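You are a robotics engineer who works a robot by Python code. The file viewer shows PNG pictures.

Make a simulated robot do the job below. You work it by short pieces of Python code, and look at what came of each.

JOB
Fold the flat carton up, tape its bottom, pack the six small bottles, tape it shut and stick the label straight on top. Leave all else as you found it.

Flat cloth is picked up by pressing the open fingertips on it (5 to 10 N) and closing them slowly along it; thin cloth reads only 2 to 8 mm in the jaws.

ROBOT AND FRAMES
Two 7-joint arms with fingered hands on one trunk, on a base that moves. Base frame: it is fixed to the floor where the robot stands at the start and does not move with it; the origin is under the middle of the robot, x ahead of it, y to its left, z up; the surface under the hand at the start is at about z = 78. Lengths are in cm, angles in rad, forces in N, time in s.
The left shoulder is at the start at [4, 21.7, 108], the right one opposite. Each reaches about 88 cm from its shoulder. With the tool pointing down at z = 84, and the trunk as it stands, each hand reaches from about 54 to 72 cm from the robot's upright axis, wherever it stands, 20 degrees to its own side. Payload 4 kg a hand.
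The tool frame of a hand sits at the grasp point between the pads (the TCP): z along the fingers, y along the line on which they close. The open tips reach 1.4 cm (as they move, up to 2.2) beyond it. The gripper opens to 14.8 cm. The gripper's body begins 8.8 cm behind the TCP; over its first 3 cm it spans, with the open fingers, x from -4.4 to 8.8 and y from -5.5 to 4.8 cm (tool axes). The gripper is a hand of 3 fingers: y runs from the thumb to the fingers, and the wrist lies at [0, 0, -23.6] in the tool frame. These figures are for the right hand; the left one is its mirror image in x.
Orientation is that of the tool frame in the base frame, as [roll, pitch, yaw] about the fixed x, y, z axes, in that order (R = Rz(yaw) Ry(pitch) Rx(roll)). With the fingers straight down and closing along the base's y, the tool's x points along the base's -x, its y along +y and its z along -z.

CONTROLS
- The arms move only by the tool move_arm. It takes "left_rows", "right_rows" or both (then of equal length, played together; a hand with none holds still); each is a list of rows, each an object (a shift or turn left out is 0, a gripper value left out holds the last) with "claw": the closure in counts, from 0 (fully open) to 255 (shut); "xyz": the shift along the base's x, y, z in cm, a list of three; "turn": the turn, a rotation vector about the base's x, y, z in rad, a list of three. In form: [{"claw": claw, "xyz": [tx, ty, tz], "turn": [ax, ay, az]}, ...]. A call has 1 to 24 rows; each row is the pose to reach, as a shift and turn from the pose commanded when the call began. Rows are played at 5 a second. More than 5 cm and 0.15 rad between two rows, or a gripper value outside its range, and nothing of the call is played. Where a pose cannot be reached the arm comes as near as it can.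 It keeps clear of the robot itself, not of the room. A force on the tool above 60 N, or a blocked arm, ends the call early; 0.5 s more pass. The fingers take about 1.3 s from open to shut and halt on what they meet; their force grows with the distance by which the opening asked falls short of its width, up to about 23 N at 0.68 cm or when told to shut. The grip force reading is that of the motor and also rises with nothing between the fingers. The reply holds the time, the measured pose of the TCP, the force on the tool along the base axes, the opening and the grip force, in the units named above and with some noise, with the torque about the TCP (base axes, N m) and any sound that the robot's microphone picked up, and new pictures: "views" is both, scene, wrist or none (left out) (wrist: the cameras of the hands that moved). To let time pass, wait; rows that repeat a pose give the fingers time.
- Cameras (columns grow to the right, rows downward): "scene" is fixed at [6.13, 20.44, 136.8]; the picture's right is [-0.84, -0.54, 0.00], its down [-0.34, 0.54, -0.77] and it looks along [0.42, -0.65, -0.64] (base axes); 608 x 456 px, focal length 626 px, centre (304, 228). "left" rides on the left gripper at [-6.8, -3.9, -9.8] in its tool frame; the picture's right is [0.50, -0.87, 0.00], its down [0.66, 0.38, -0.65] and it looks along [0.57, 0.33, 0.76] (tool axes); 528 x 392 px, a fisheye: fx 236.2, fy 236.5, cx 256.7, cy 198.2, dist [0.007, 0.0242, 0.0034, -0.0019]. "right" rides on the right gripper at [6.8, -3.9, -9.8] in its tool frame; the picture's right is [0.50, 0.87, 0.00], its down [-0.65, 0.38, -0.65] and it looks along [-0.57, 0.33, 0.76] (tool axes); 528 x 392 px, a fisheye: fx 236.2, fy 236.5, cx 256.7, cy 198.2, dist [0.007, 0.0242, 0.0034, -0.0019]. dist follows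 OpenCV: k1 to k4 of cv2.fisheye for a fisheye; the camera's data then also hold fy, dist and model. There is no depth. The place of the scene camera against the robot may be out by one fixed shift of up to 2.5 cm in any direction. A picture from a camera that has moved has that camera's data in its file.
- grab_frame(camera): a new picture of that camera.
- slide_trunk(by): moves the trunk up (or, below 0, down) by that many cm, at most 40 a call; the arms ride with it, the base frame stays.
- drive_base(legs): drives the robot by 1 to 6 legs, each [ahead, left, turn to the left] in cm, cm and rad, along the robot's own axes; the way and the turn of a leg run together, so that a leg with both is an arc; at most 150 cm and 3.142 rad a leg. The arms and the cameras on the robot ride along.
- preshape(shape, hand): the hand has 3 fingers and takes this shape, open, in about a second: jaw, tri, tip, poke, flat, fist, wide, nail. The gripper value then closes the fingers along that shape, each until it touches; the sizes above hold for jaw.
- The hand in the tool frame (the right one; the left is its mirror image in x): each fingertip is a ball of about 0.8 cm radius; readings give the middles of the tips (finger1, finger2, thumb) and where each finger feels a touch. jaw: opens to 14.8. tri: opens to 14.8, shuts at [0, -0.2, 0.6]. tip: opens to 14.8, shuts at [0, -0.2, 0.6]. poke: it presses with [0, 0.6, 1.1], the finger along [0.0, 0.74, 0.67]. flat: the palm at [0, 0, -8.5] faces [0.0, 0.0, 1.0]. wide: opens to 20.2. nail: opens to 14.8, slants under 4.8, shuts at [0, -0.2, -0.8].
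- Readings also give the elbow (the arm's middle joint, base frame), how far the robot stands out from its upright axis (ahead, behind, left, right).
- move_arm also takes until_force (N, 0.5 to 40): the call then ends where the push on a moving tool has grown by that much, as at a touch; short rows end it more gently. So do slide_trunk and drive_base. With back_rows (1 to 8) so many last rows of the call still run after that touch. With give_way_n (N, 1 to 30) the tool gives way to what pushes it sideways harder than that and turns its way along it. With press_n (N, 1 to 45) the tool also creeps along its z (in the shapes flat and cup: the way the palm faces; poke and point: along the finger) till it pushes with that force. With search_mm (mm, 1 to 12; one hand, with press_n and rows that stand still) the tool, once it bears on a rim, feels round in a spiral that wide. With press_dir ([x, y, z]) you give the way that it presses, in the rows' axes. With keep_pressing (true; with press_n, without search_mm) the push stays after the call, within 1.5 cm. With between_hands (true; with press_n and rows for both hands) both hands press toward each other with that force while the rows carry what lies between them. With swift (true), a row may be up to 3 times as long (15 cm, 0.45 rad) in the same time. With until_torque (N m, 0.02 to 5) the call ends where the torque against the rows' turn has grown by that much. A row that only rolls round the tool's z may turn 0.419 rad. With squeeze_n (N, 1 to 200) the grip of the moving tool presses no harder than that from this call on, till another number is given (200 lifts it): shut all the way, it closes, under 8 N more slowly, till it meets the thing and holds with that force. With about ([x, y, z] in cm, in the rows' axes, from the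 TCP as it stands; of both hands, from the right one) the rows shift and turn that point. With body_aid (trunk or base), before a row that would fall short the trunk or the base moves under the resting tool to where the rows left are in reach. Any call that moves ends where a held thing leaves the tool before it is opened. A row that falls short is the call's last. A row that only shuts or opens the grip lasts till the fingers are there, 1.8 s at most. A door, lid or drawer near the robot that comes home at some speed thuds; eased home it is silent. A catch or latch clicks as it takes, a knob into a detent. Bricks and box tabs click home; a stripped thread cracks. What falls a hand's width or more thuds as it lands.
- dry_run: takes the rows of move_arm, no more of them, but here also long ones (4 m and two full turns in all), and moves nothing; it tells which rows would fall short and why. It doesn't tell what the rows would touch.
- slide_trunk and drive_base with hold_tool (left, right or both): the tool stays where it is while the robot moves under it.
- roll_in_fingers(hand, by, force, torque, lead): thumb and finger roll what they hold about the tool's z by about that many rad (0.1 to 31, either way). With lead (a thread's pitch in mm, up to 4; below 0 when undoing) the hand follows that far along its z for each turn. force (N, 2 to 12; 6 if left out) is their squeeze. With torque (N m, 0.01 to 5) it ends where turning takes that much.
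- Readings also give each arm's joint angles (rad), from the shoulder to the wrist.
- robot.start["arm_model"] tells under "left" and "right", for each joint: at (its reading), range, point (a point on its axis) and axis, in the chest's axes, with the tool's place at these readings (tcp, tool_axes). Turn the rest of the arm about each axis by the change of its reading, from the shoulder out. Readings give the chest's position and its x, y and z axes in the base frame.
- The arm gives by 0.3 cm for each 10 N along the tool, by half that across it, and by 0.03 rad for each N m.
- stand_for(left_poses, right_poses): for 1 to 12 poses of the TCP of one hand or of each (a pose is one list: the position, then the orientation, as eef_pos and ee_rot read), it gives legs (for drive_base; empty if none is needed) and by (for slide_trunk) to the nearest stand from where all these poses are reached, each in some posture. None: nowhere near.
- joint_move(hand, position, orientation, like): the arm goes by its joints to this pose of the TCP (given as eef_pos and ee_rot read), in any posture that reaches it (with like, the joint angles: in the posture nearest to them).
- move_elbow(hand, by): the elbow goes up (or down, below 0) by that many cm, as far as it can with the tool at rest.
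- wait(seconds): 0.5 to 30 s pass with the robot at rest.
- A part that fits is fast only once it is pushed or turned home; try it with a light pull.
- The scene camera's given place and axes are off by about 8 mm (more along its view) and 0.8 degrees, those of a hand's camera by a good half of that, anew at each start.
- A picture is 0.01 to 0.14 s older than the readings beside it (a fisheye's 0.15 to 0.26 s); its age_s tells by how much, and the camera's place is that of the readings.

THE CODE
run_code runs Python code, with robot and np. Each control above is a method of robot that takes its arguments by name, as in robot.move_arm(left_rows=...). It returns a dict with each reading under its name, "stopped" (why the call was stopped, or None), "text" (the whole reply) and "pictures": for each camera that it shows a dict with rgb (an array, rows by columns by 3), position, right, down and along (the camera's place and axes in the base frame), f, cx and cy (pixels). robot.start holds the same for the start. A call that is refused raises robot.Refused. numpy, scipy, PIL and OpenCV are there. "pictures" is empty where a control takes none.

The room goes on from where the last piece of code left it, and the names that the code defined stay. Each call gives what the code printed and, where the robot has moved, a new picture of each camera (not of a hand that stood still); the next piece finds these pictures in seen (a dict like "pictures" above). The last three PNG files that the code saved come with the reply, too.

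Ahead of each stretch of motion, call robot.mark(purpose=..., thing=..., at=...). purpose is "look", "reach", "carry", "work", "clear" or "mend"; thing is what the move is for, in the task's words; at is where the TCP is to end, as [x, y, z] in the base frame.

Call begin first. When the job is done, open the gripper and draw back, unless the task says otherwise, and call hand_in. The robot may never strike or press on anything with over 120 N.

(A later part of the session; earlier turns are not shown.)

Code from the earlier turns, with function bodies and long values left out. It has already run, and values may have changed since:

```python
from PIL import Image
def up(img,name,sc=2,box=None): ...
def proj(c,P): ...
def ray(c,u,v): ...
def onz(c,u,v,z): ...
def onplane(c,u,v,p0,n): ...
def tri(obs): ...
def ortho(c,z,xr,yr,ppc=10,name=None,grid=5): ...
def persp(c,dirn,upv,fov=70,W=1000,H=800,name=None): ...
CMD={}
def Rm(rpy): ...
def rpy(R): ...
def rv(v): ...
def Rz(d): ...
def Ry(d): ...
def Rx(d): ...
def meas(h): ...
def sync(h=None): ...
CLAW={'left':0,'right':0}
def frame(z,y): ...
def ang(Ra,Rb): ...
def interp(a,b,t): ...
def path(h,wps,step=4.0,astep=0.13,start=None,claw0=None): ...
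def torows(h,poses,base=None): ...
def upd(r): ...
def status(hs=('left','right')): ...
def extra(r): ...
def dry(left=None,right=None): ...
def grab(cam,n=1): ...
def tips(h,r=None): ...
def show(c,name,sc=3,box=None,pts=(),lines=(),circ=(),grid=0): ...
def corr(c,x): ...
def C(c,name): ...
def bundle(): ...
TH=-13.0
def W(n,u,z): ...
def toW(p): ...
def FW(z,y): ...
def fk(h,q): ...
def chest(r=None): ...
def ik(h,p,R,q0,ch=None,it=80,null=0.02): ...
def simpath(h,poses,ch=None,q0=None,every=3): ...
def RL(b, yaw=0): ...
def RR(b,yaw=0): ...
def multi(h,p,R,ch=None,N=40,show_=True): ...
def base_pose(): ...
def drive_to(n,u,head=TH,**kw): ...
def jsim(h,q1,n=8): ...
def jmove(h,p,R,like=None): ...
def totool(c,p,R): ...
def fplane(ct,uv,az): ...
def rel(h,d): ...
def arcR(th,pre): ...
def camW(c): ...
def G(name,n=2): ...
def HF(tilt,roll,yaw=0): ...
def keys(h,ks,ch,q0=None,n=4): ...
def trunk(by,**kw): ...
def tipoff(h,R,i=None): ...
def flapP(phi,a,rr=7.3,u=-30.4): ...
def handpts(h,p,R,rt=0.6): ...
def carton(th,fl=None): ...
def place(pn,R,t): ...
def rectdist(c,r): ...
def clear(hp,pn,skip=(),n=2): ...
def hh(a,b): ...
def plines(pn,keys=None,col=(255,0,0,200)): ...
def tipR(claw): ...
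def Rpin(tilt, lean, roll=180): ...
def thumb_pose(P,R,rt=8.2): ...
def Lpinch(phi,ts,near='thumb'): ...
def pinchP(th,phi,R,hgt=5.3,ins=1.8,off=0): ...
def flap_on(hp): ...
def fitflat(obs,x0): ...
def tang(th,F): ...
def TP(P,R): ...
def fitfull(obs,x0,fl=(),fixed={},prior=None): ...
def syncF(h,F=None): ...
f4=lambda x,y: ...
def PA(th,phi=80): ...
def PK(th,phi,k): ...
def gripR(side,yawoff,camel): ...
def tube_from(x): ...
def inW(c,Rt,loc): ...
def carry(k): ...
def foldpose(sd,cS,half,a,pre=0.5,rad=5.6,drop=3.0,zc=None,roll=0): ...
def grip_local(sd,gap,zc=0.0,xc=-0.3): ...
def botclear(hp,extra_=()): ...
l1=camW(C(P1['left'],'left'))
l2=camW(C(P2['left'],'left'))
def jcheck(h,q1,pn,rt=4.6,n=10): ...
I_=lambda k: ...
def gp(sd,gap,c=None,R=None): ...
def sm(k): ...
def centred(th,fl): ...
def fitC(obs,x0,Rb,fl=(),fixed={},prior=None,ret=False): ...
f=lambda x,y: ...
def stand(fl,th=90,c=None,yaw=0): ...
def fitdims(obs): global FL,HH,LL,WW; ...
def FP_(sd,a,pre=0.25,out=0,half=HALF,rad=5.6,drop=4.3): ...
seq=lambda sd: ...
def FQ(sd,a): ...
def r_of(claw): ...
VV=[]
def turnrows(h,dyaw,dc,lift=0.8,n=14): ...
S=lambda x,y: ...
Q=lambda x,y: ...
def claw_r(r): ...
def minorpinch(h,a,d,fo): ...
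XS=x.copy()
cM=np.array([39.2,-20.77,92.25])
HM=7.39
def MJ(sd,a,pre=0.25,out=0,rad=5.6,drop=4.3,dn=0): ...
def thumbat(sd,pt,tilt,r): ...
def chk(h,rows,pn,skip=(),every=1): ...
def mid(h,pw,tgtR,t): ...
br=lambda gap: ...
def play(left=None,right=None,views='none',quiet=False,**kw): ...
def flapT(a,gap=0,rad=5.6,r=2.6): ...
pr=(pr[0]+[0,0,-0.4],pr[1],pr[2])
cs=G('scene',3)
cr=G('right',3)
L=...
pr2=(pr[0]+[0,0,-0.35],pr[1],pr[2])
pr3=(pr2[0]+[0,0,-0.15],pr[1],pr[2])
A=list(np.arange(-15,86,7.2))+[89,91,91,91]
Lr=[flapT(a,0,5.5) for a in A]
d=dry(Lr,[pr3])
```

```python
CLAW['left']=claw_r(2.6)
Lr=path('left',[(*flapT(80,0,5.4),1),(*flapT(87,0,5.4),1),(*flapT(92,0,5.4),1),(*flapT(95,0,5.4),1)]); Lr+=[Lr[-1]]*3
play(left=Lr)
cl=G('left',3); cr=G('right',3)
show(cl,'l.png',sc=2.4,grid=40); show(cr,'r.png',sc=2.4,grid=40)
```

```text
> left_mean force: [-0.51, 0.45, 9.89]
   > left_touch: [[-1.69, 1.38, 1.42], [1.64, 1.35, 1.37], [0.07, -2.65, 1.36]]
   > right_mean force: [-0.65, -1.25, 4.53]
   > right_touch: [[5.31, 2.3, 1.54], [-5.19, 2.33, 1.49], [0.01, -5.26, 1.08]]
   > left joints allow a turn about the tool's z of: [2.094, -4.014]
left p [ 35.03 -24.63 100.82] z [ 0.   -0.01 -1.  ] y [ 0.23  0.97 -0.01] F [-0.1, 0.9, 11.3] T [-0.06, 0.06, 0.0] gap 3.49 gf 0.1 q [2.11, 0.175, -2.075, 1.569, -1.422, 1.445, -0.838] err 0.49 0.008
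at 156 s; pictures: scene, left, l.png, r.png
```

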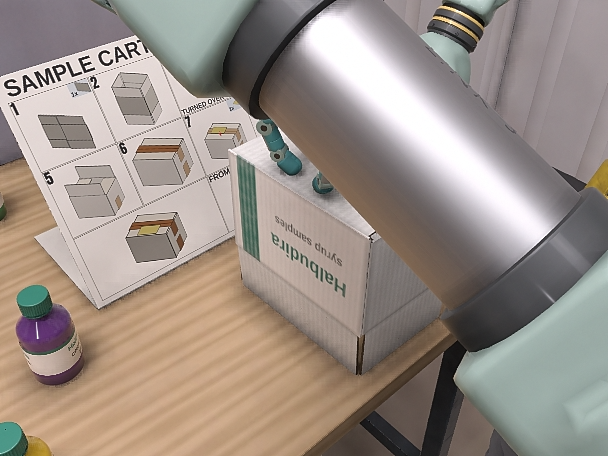

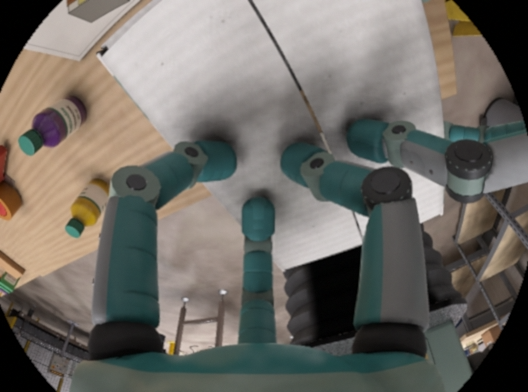

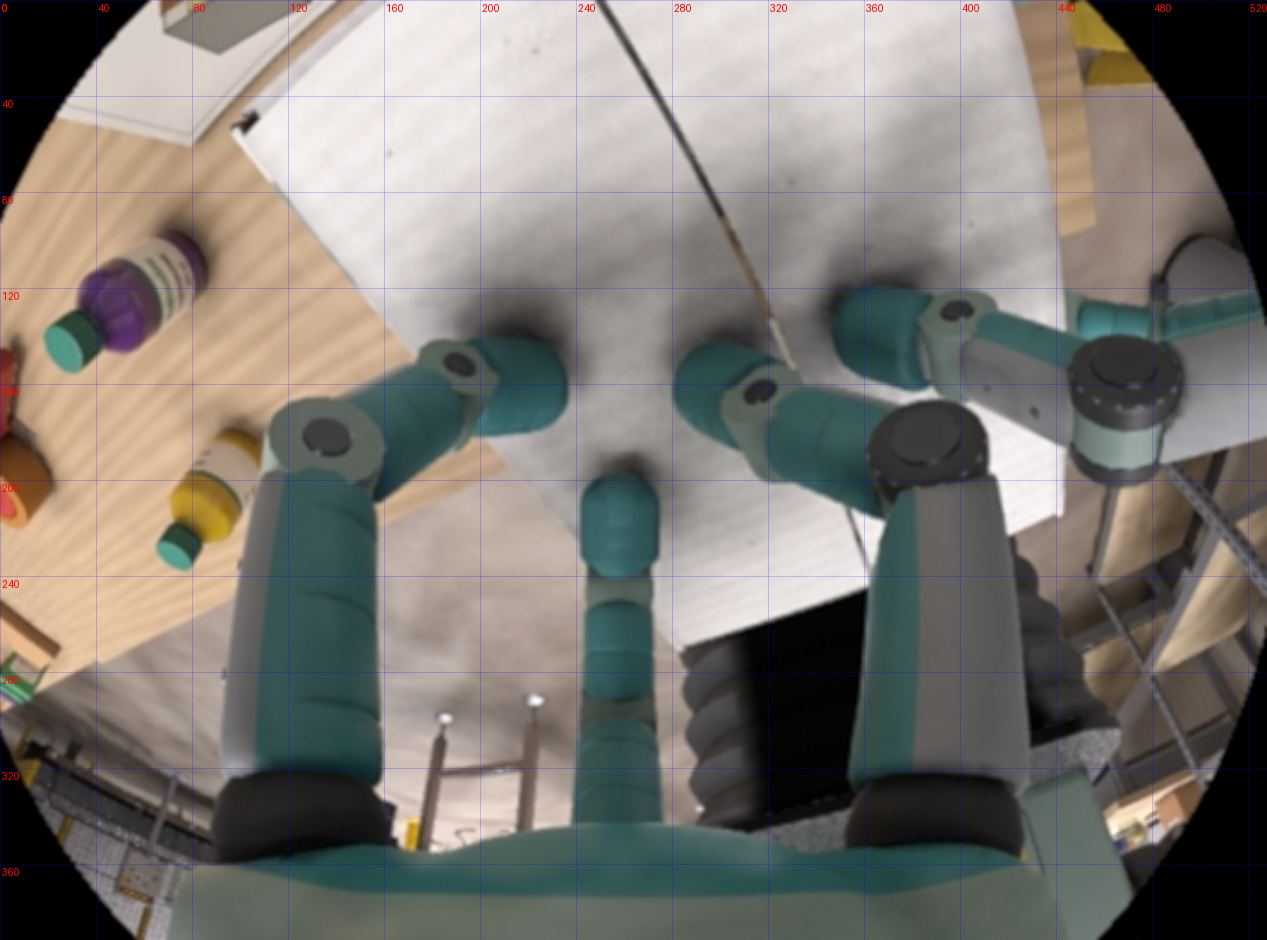

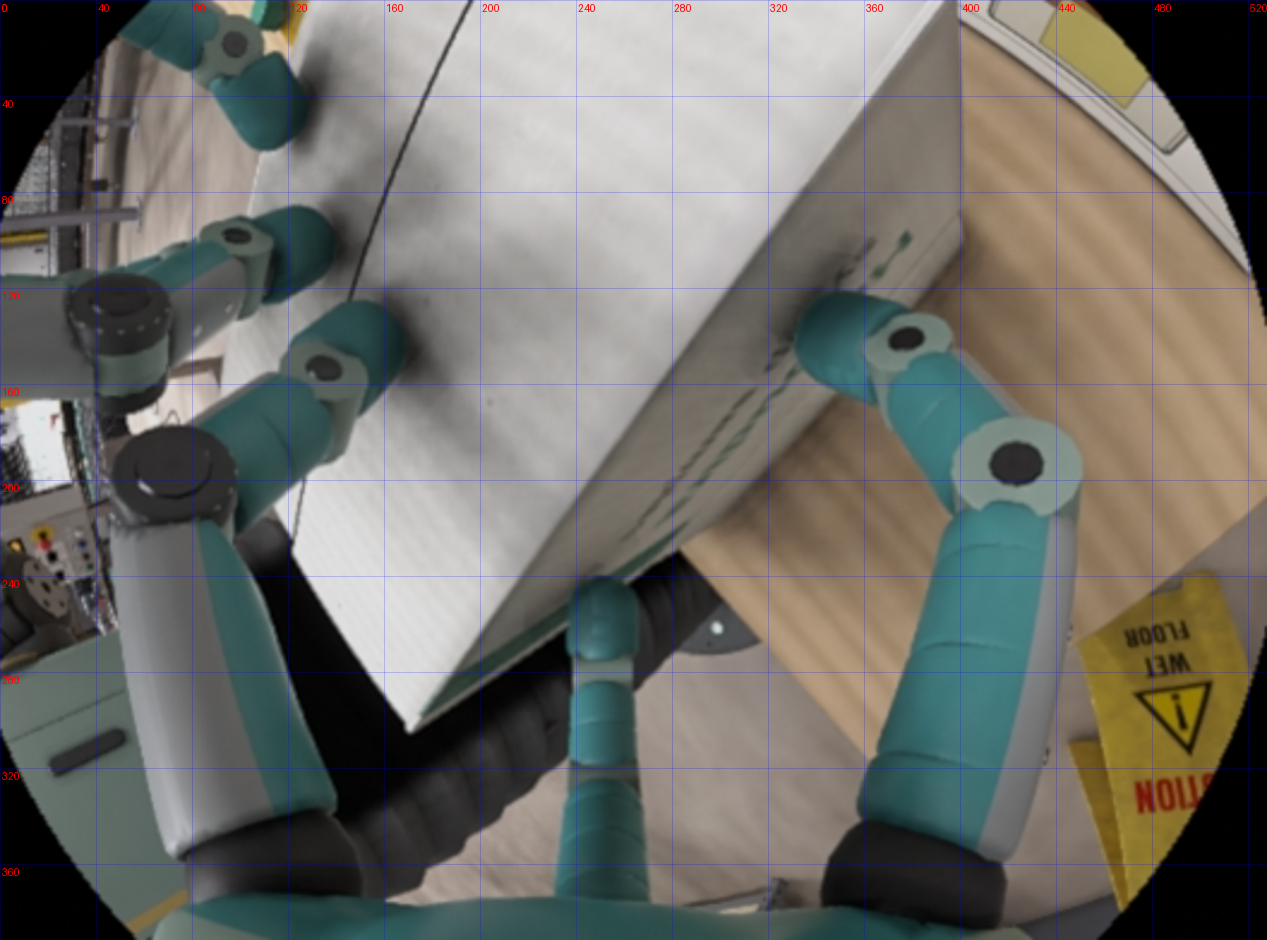

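```python
for nm,a,b in (('roller',(320,178),(356,210)),('roll',(330,452),(340,437)),('root',(505,570),(512,552)),('end',(733,880),(716,822)),('plate',(425,712),(412,706))):
    P,e=tri([(VV[0],*a),(VV[1],*b)]); print(nm,P.round(1),e,[onz(VV[i],*q,z).round(1) for i,q in enumerate((a,b)) for z in ((83.3,) if nm in('roller','roll') else (82.3,) if nm!='plate' else (78.3,))])
for nm,a,b in (('g1',(213,171),(145,216)),('y2',(267,155),(179,197)),('g2',(422,94),(297,115)),('p2',(471,73),(343,80))):
    print(nm,onz(l1,*a,90).round(1),onz(l2,*b,90).round(1))
v=persp(cl,np.array([45,45,78.])-cl['position'],[0,0,1],fov=70,W=1000,H=700,name='a.png')
print(onz(cl,24,275,78),onz(cl,10,290,78))
```

```text
roller [62.1 63.1 83.2] [3.6, 3.6] [array([62. , 63. , 83.3]), array([62.2, 62.9, 83.3])]
roll [57.9 52.4 82.7] [4.7, 4.7] [array([57.7, 52.1, 83.3]), array([57.9, 51.8, 83.3])]
root [61.5 46.3 81.9] [6.8, 7.1] [array([61.1, 46.2, 82.3]), array([61.5, 46. , 82.3])]
end [62.6 34.1 82.8] [6.2, 6.5] [array([62.6, 34.3, 82.3]), array([63. , 34.4, 82.3])]
plate [57.5 44.4 78.2] [2.8, 2.9] [array([57.4, 44.4, 78.3]), array([57.6, 44.4, 78.3])]
g1 [80.5 59.3 90. ] [80.7 58.9 90. ]
y2 [80.6 43.7 90. ] [80.6 43.4 90. ]
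g2 [87.1  6.  90. ] [87.1  5.7 90. ]
p2 [90.7 -8.6 90. ] [91.7 -9.  90. ]
[ 36.19 114.39  78.  ] [ 34.97 173.97  78.  ]
at 156 s; pictures: a.png
```

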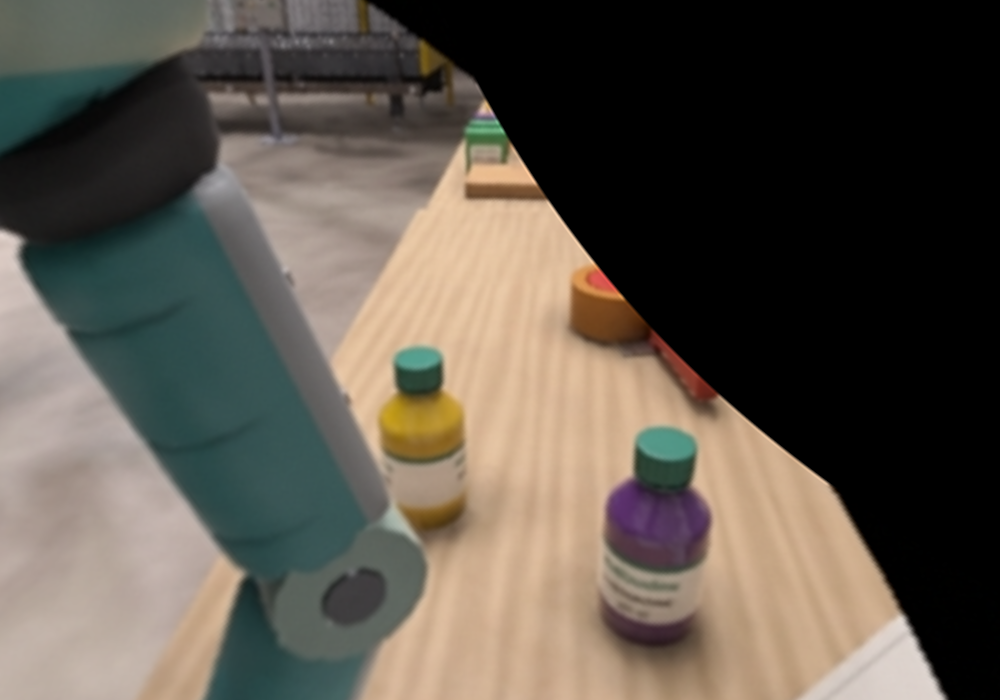

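```python
sync(); CLAW['right']=MJ('right',92,0.25)[2]
b0,h0=base_pose(); print(toW(b0),np.degrees(h0))
# final stand near the gun
BG=(0.,48.,15.)   # n,u,heading relative to the table
def rider(pw,Rw,stand_):
    """pose now that becomes (pw,Rw) (W frame) after driving to stand_"""
    b,h=base_pose(); Rb=Rz(np.degrees(h)); Rt=Rz(TH+stand_[2]); D=Rb@Rt.T
    return b+D@(W(*pw)-W(stand_[0],stand_[1],0)),D@Rw
Rg=HF(0,186.8)
pR,RR_=rider((56,41,111),Rg,BG); print(toW(pR))
Rr=path('right',[(rel('right',(0,-0.8,1.2)),None,CLAW['right']-6,1),(rel('right',(0,-2.5,9)),interp(CMD['right'],(pR,RR_),0.1)[1],CLAW['right'],3),(pR,RR_,90)],astep=0.14)
Lr=path('left',[(rel('left',(0,0,1.2)),None,None,1),(rel('left',(0,1.5,9)),None,None,3),(W(36,-4,112),None,70,8)])
PN3=place(centred(89,{'bL':-90,'bR':-90,'bT':-38,'bG':-38}),Rz(90)@Ry(90),XS[:3]+[0,0.2,0])
chk('right',Rr,PN3,every=2); print(min(hh(handpts('left',a[0],a[1],r_of(a[2])),handpts('right',b[0],b[1],r_of(b[2]))) for a,b in list(zip(Lr+[Lr[-1]]*20,Rr))[3:]))
d=dry(Lr,Rr)
```

```text
[-10.08 -18.11   0.  ] -12.776958831417359
[ 42.28 -39.16 111.  ]
0 [ 39.1 -27.8  98.1] [(-0.8, 'th1', 'bG'), (0.5, 'fa2', 'G')] (35.3, 'th2', 'p1')
2 [ 39.1 -28.9 103.3] [(0.4, 'th2', 'bG'), (1.9, 'fb2', 'G')] (37.9, 'th2', 'p1')
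4 [ 39.4 -30.3 106.3] [(3.4, 'th2', 'bG'), (5.0, 'fb2', 'G')] (40.0, 'th2', 'p1')
6 [ 39.9 -31.9 107.1] [(4.9, 'th2', 'bG'), (6.4, 'fb2', 'G')] (41.3, 'th2', 'p1')
8 [ 40.5 -33.5 108. ] [(6.7, 'fb2', 'bG'), (7.7, 'fb2', 'G')] (43.0, 'th2', 'p1')
10 [ 41.  -35.1 108.9] [(7.7, 'fb2', 'bG'), (8.9, 'fb2', 'G')] (45.2, 'th2', 'p1')
12 [ 41.5 -36.7 109.7] [(8.8, 'fb2', 'bG'), (10.0, 'fb2', 'G')] (47.0, 'fb2', 'p1')
14 [ 42.  -38.4 110.6] [(9.9, 'fb2', 'bG'), (11.1, 'fb2', 'G')] (47.5, 'fb2', 'p1')
15 [ 42.3 -39.2 111. ] [(10.5, 'fb2', 'bG'), (11.6, 'fb2', 'G')] (47.9, 'fb2', 'p1')
(5.1, 'th1', 'th2')
every row is in reach
left fingertips at the last pose, as now bent (base frame): [[36.4, -11.1, 110.8], [32.4, -10.3, 110.8], [33.6, -14.2, 110.8]]
right fingertips at the last pose, as now bent (base frame): [[28.3, -51.3, 110.1], [31.7, -42.3, 110.1], [37.6, -49.7, 110.0]]
at 156 s; pictures: scene
```

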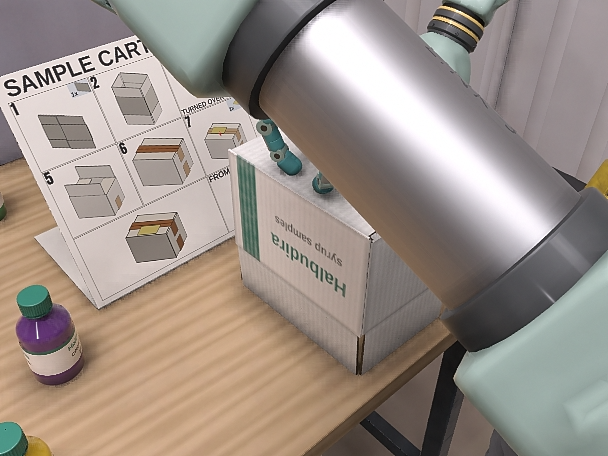

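```python
robot.mark(purpose='clear',thing='let go of the creased bottom flaps',at=[float(x) for x in pR])
play(left=Lr,right=Rr)
cs=G('scene'); cl=G('left'); cr=G('right')
L=plines(PN3,['bT','bG'])
show(cs,'s.png',sc=2,lines=L); show(cl,'l.png',sc=2.4,lines=L,grid=40); show(cr,'r.png',sc=2.4,lines=L,grid=40)
```

```text
> left joints allow a turn about the tool's z of: [1.92, -4.189]
   > right joints allow a turn about the tool's z of: [2.793, -3.316]
left p [ 34.11 -11.87 111.25] z [-0. -0. -1.] y [ 0.23  0.97 -0.  ] F [0.7, -0.1, 0.7] T [0.03, 0.0, 0.0] gap 10.62 gf 0.0 q [2.372, 0.478, -2.1, 1.737, -1.398, 1.672, -1.079] err 0.76 0.006
right p [ 32.45 -47.8  110.63] z [-0.  0. -1.] y [-0.93  0.36  0.  ] F [-0.6, 0.4, 0.7] T [0.02, 0.01, -0.02] gap 9.5 gf 0.1 q [2.33, 0.52, -2.231, 1.492, -1.44, 1.731, 0.321] err 0.40 0.007
at 160 s; pictures: scene, right, left, s.png, l.png, r.png
```

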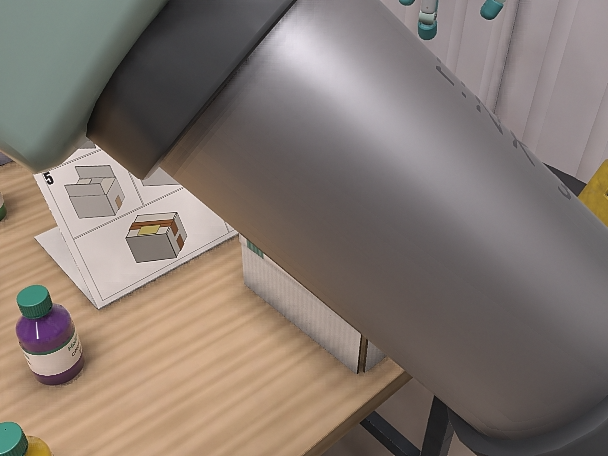

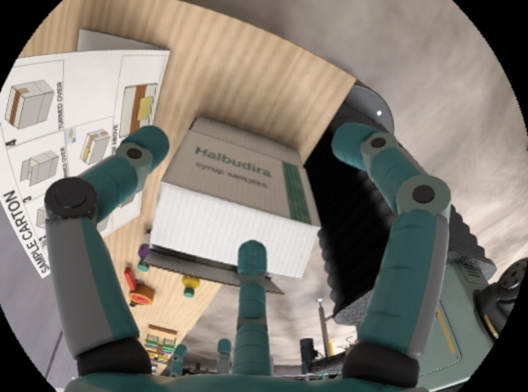

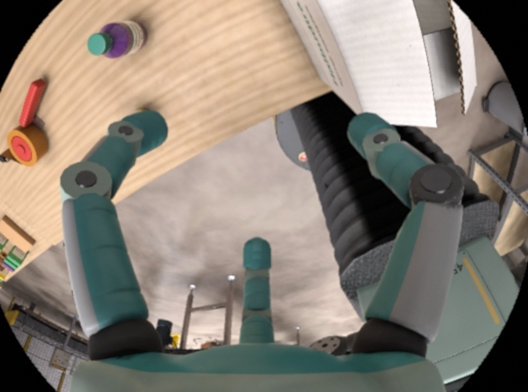

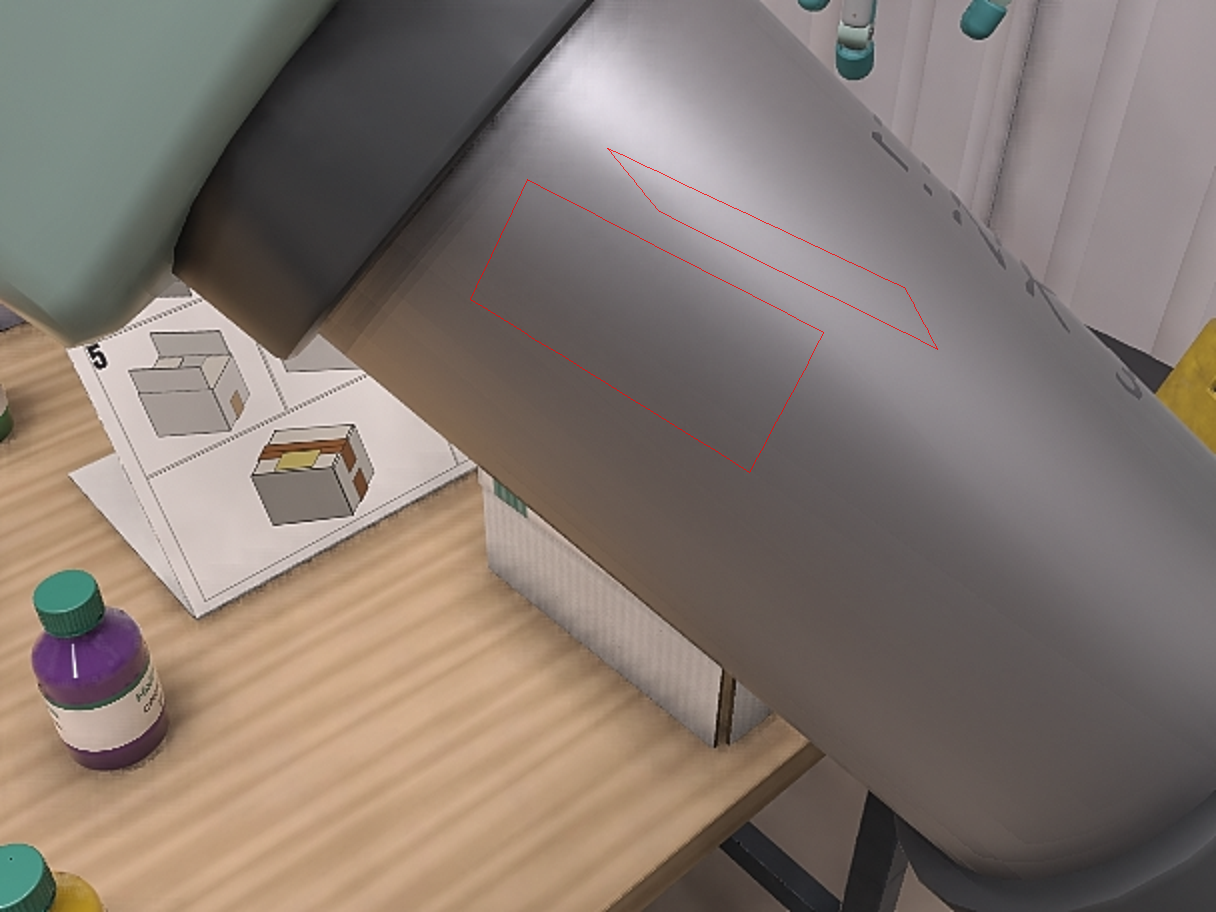

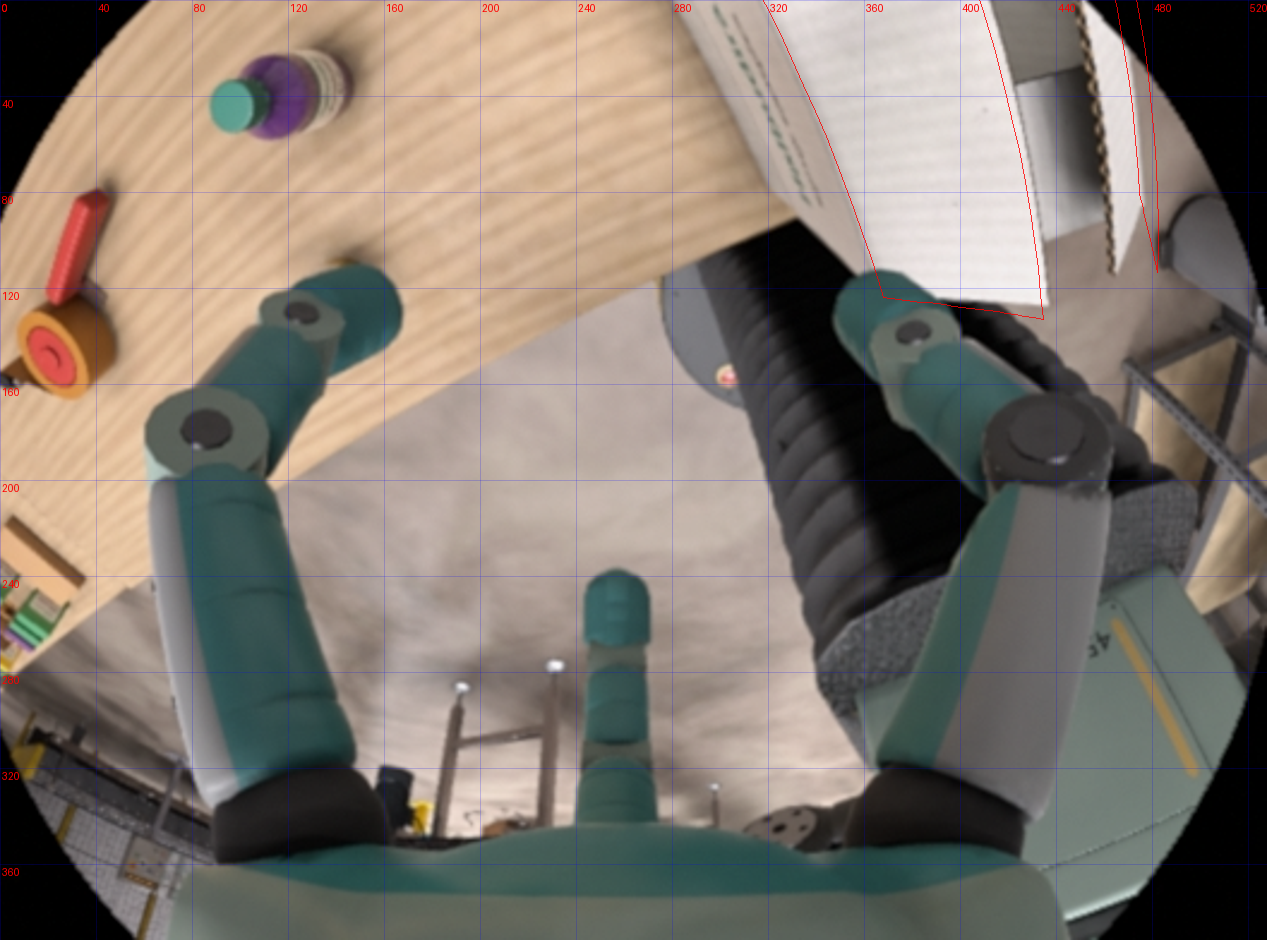

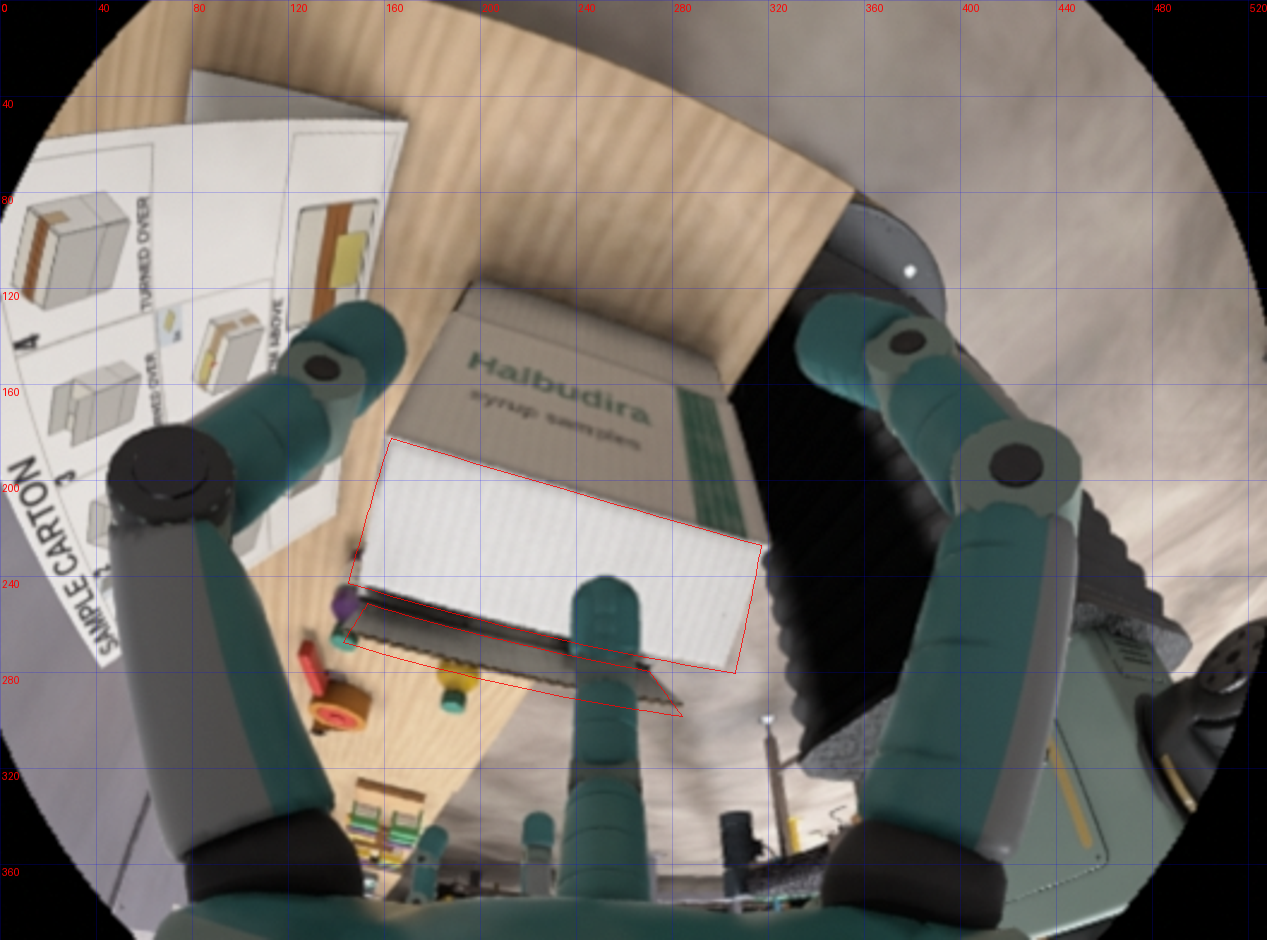

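```python
robot.mark(purpose='reach',thing='tape gun',at=[float(x) for x in W(56,41,111)])
drive_to(BG[0],BG[1],TH+BG[2]); status()
cs=G('scene'); cl=G('left',3); cr=G('right',3); g1r=cr; g1l=cl
show(cs,'s.png',sc=2,lines=L); show(cr,'r.png',sc=2.4,grid=40)
g=np.array([60,52,81.])
Image.fromarray(np.concatenate([persp(c,g-np.asarray(c['position']),[1,0,0],fov=50,W=800,H=700)['rgb'] for c in (cl,cr)],1)).save('a.png')
```

```text
base W [-0.15 48.52  0.  ] 2.2345354010102105 None
left p [ 56.27  63.15 111.18] z [-0. -0. -1.] y [-0.03  1.   -0.  ] F [-1.0, 0.4, -0.3] T [-0.02, 0.01, -0.01] gap 10.62 gf 0.1 q [2.372, 0.478, -2.101, 1.737, -1.4, 1.672, -1.079] err 0.00 0.000
right p [ 64.    28.04 110.61] z [-0.  0. -1.] y [-0.99  0.11  0.  ] F [-0.4, 0.1, -0.7] T [-0.03, 0.0, -0.03] gap 9.5 gf 0.1 q [2.328, 0.52, -2.229, 1.492, -1.44, 1.731, 0.323] err 0.00 0.000
at 165 s; pictures: scene, right, left, s.png, r.png, a.png
```

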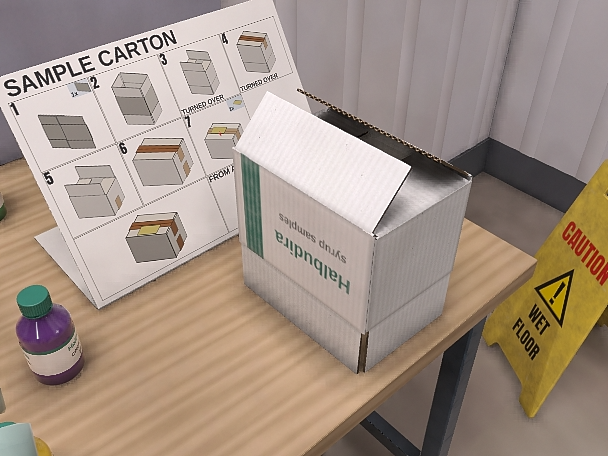

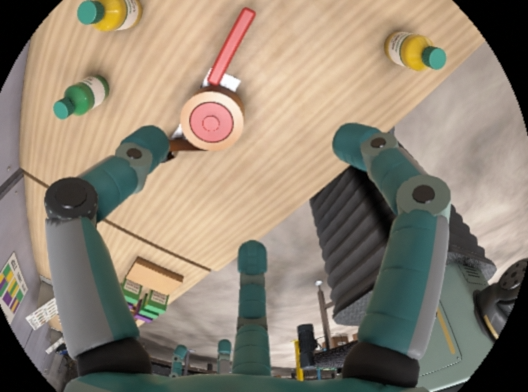

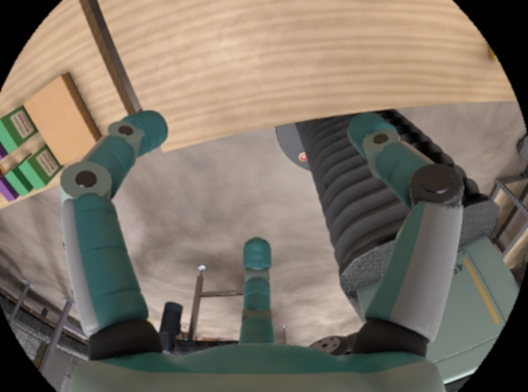

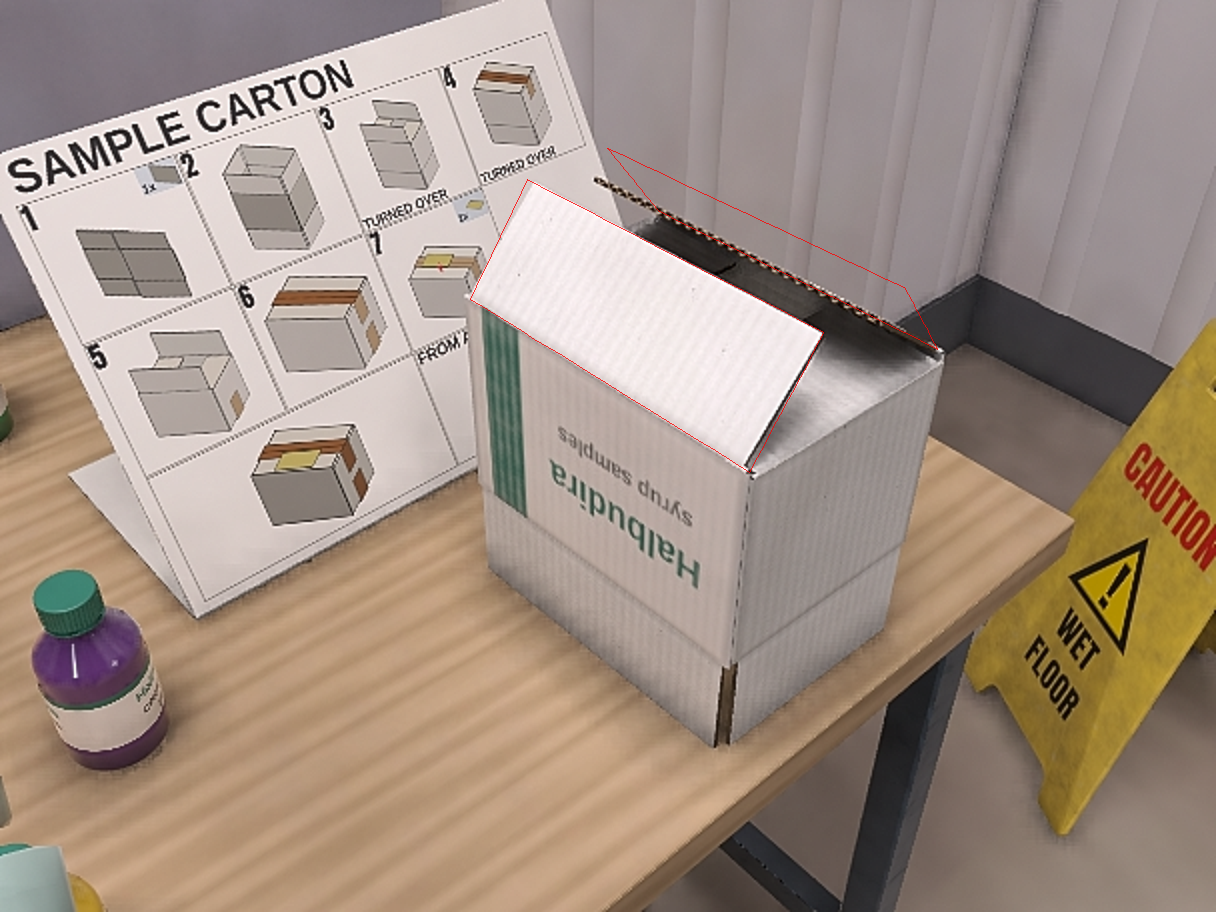

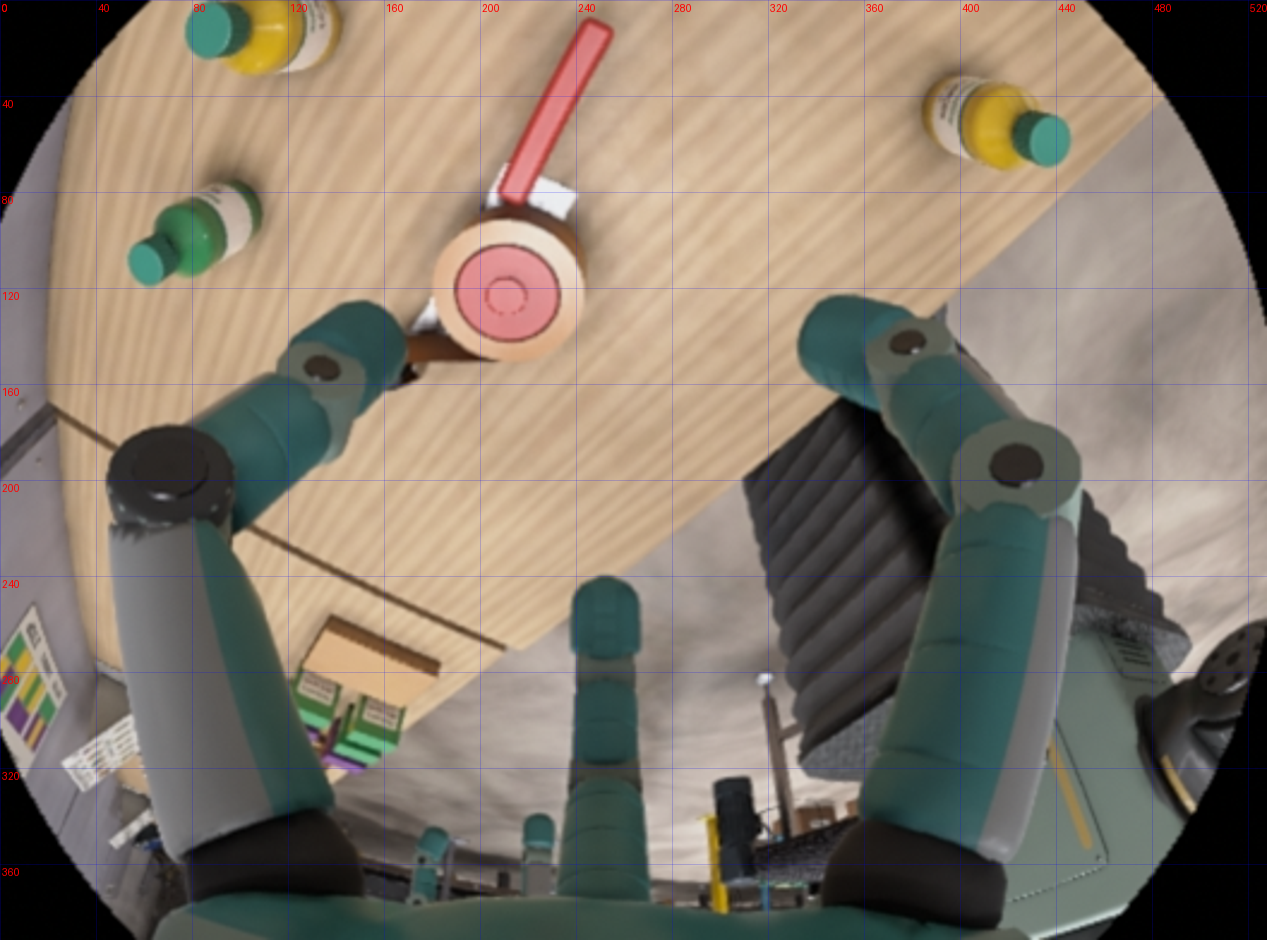

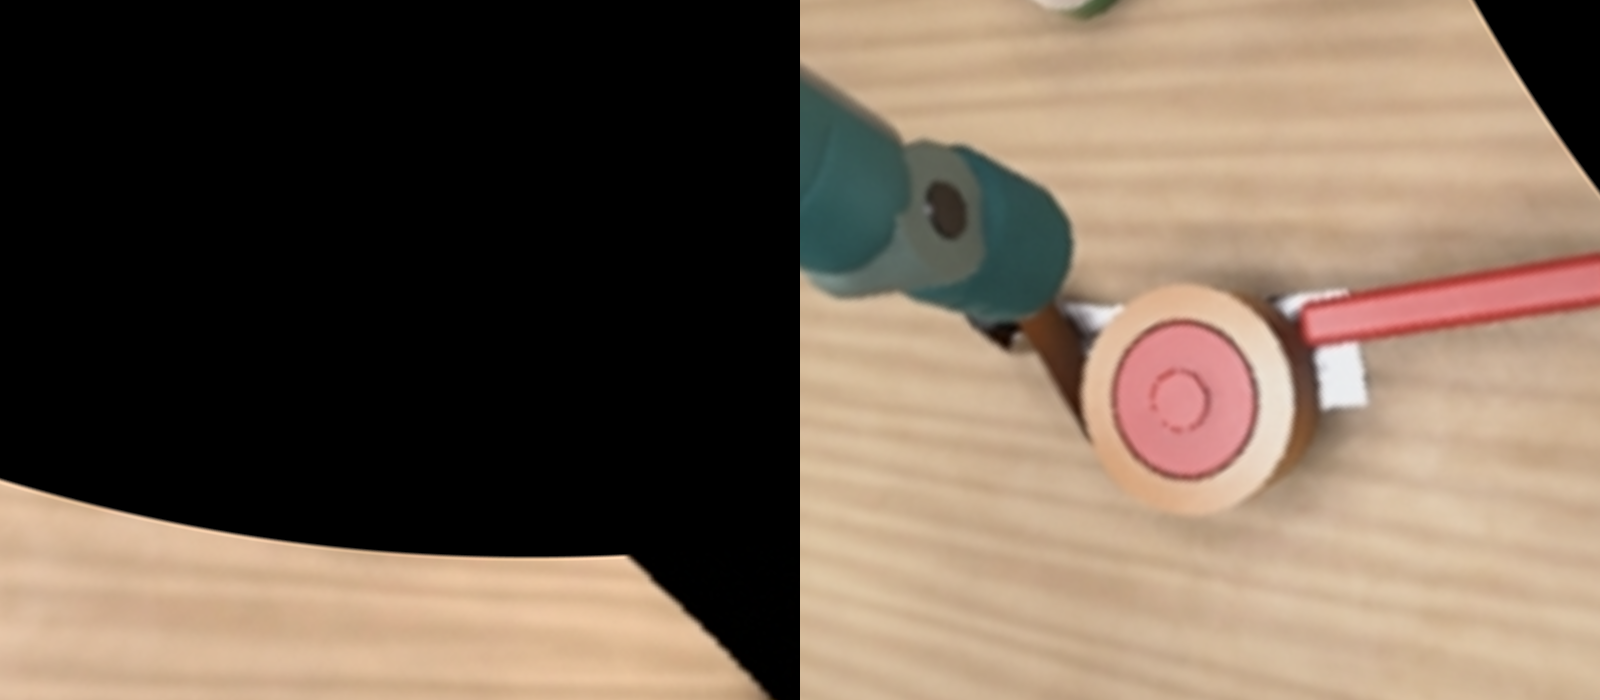

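```python
v=persp(g1r,np.array([61,46,82.])-g1r['position'],[1,0,0],fov=55,W=1400,H=700); 
show(v,'a.png',sc=1,grid=100); V3=v; print(g1r['position'])
```

```text
[ 60.56  35.6  120.01]
at 165 s; pictures: a.png
```

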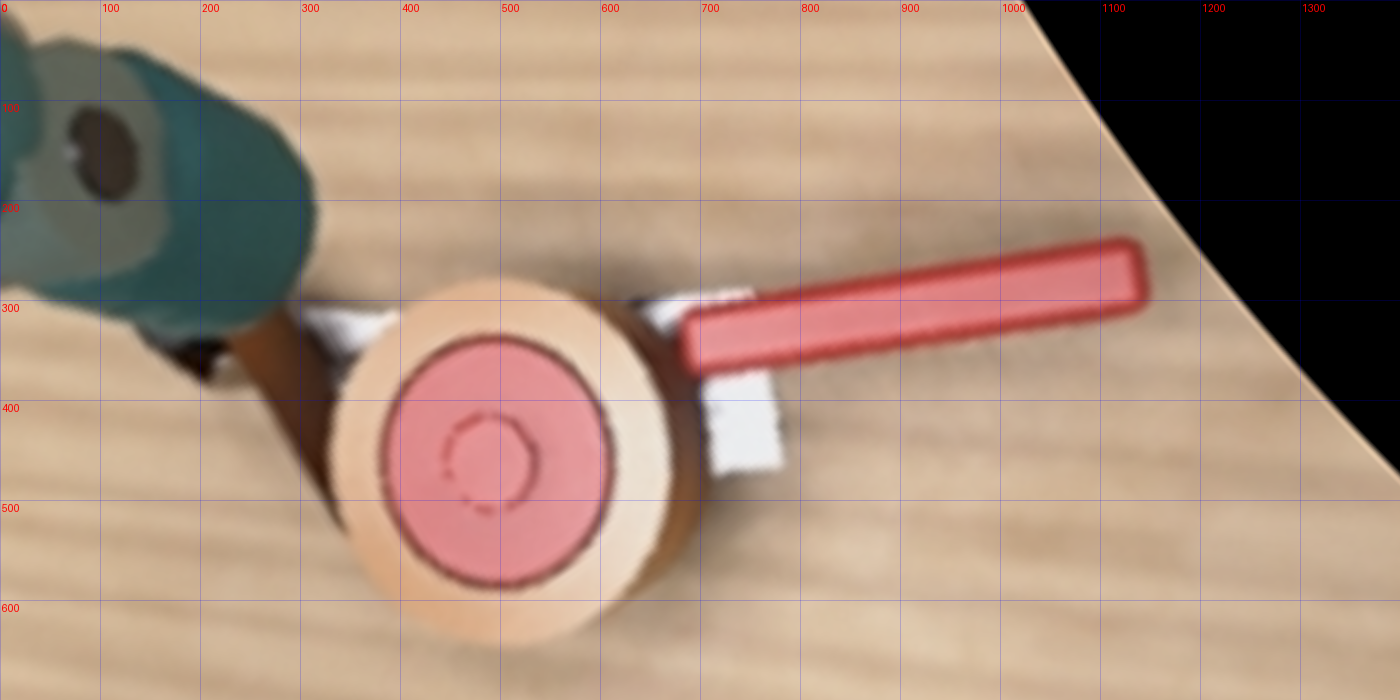

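```python
print('hub',tri([(V3,498,461),(VV[0],330,452),(VV[1],340,437)]))
print('root',tri([(V3,700,340),(VV[0],508,575),(VV[1],514,556)]))
print('end',tri([(V3,1130,275),(VV[0],733,880),(VV[1],716,822)]))
for z in (82.3,):
    for q in ((684,312),(692,375),(1138,236),(1152,308)): print(q,onz(V3,*q,z).round(2))
for q in ((500,277),(500,647),(330,460),(672,460)): print(q,onz(V3,*q,83.2).round(2))
for q in ((752,289),(785,470),(712,475),(310,308)): print('plate',q,onz(V3,*q,78.3).round(2))
```

```text
hub (array([57.76, 51.91, 83.28]), [2.7, 6.3, 5.5])
root (array([61.34, 45.94, 82.21]), [1.9, 6.0, 7.8])
end (array([62.76, 34.11, 82.69]), [8.1, 9.7, 3.3])
(684, 312) [62.11 46.4  82.3 ]
(692, 375) [60.27 46.16 82.3 ]
(1138, 236) [64.01 33.78 82.3 ]
(1152, 308) [62.08 33.44 82.3 ]
(500, 277) [63.17 51.81 83.2 ]
(500, 647) [52.24 51.79 83.2 ]
(330, 460) [57.65 57.43 83.2 ]
(672, 460) [57.85 46.5  83.2 ]
plate (752, 289) [62.98 45.3  78.3 ]
plate (785, 470) [57.24 44.23 78.3 ]
plate (712, 475) [57.04 46.61 78.3 ]
plate (310, 308) [62.55 61.14 78.3 ]
at 165 s; pictures: none, as the robot has not moved
```

```python
GA=np.array([0.145,-0.9894,0]); GB=np.array([0.9894,0.145,0]); GO=np.array([62.1,63.0,80.75])
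gpt=GO+23.3*GA+(-3.32+0.55)*GB; Rg=HF(0,188.3); print(gpt)
robot.mark(purpose='reach',thing='handle of the tape gun',at=[float(x) for x in W(*gpt)+[0,0,0.6]])
Rr=path('right',[(W(*gpt)+[0,0,10.5],Rg,claw_r(6.0))])
d=dry(None,Rr+path('right',[(W(*gpt)+[0,0,0.6],Rg)],start=Rr[-1][:2]))
if 'every row is in reach' in d['text']:
    play(right=Rr)
    cr=G('right',4); g2r=cr
    show(cr,'r.png',sc=2.4,grid=40)
    V4=persp(cr,np.array([61,47,82.])-cr['position'],[1,0,0],fov=95,W=1500,H=800); show(V4,'a.png',sc=1,grid=100)
```

```text
[62.74 39.55 80.75]
every row is in reach
right fingertips at the last pose, as now bent (base frame): [[66.9, 19.8, 80.7], [67.7, 29.4, 80.8], [75.6, 23.9, 80.7]]
   > right joints allow a turn about the tool's z of: [2.618, -3.316]
right p [70.15 24.39 91.32] z [-0.    0.01 -1.  ] y [-1.    0.08  0.  ] F [-0.2, 0.3, 0.5] T [-0.01, 0.03, 0.02] gap 10.32 gf 0.0 q [1.915, 0.559, -2.213, 1.374, -1.578, 1.421, 0.36] err 0.15 0.007
at 167 s; pictures: scene, right, r.png, a.png
```

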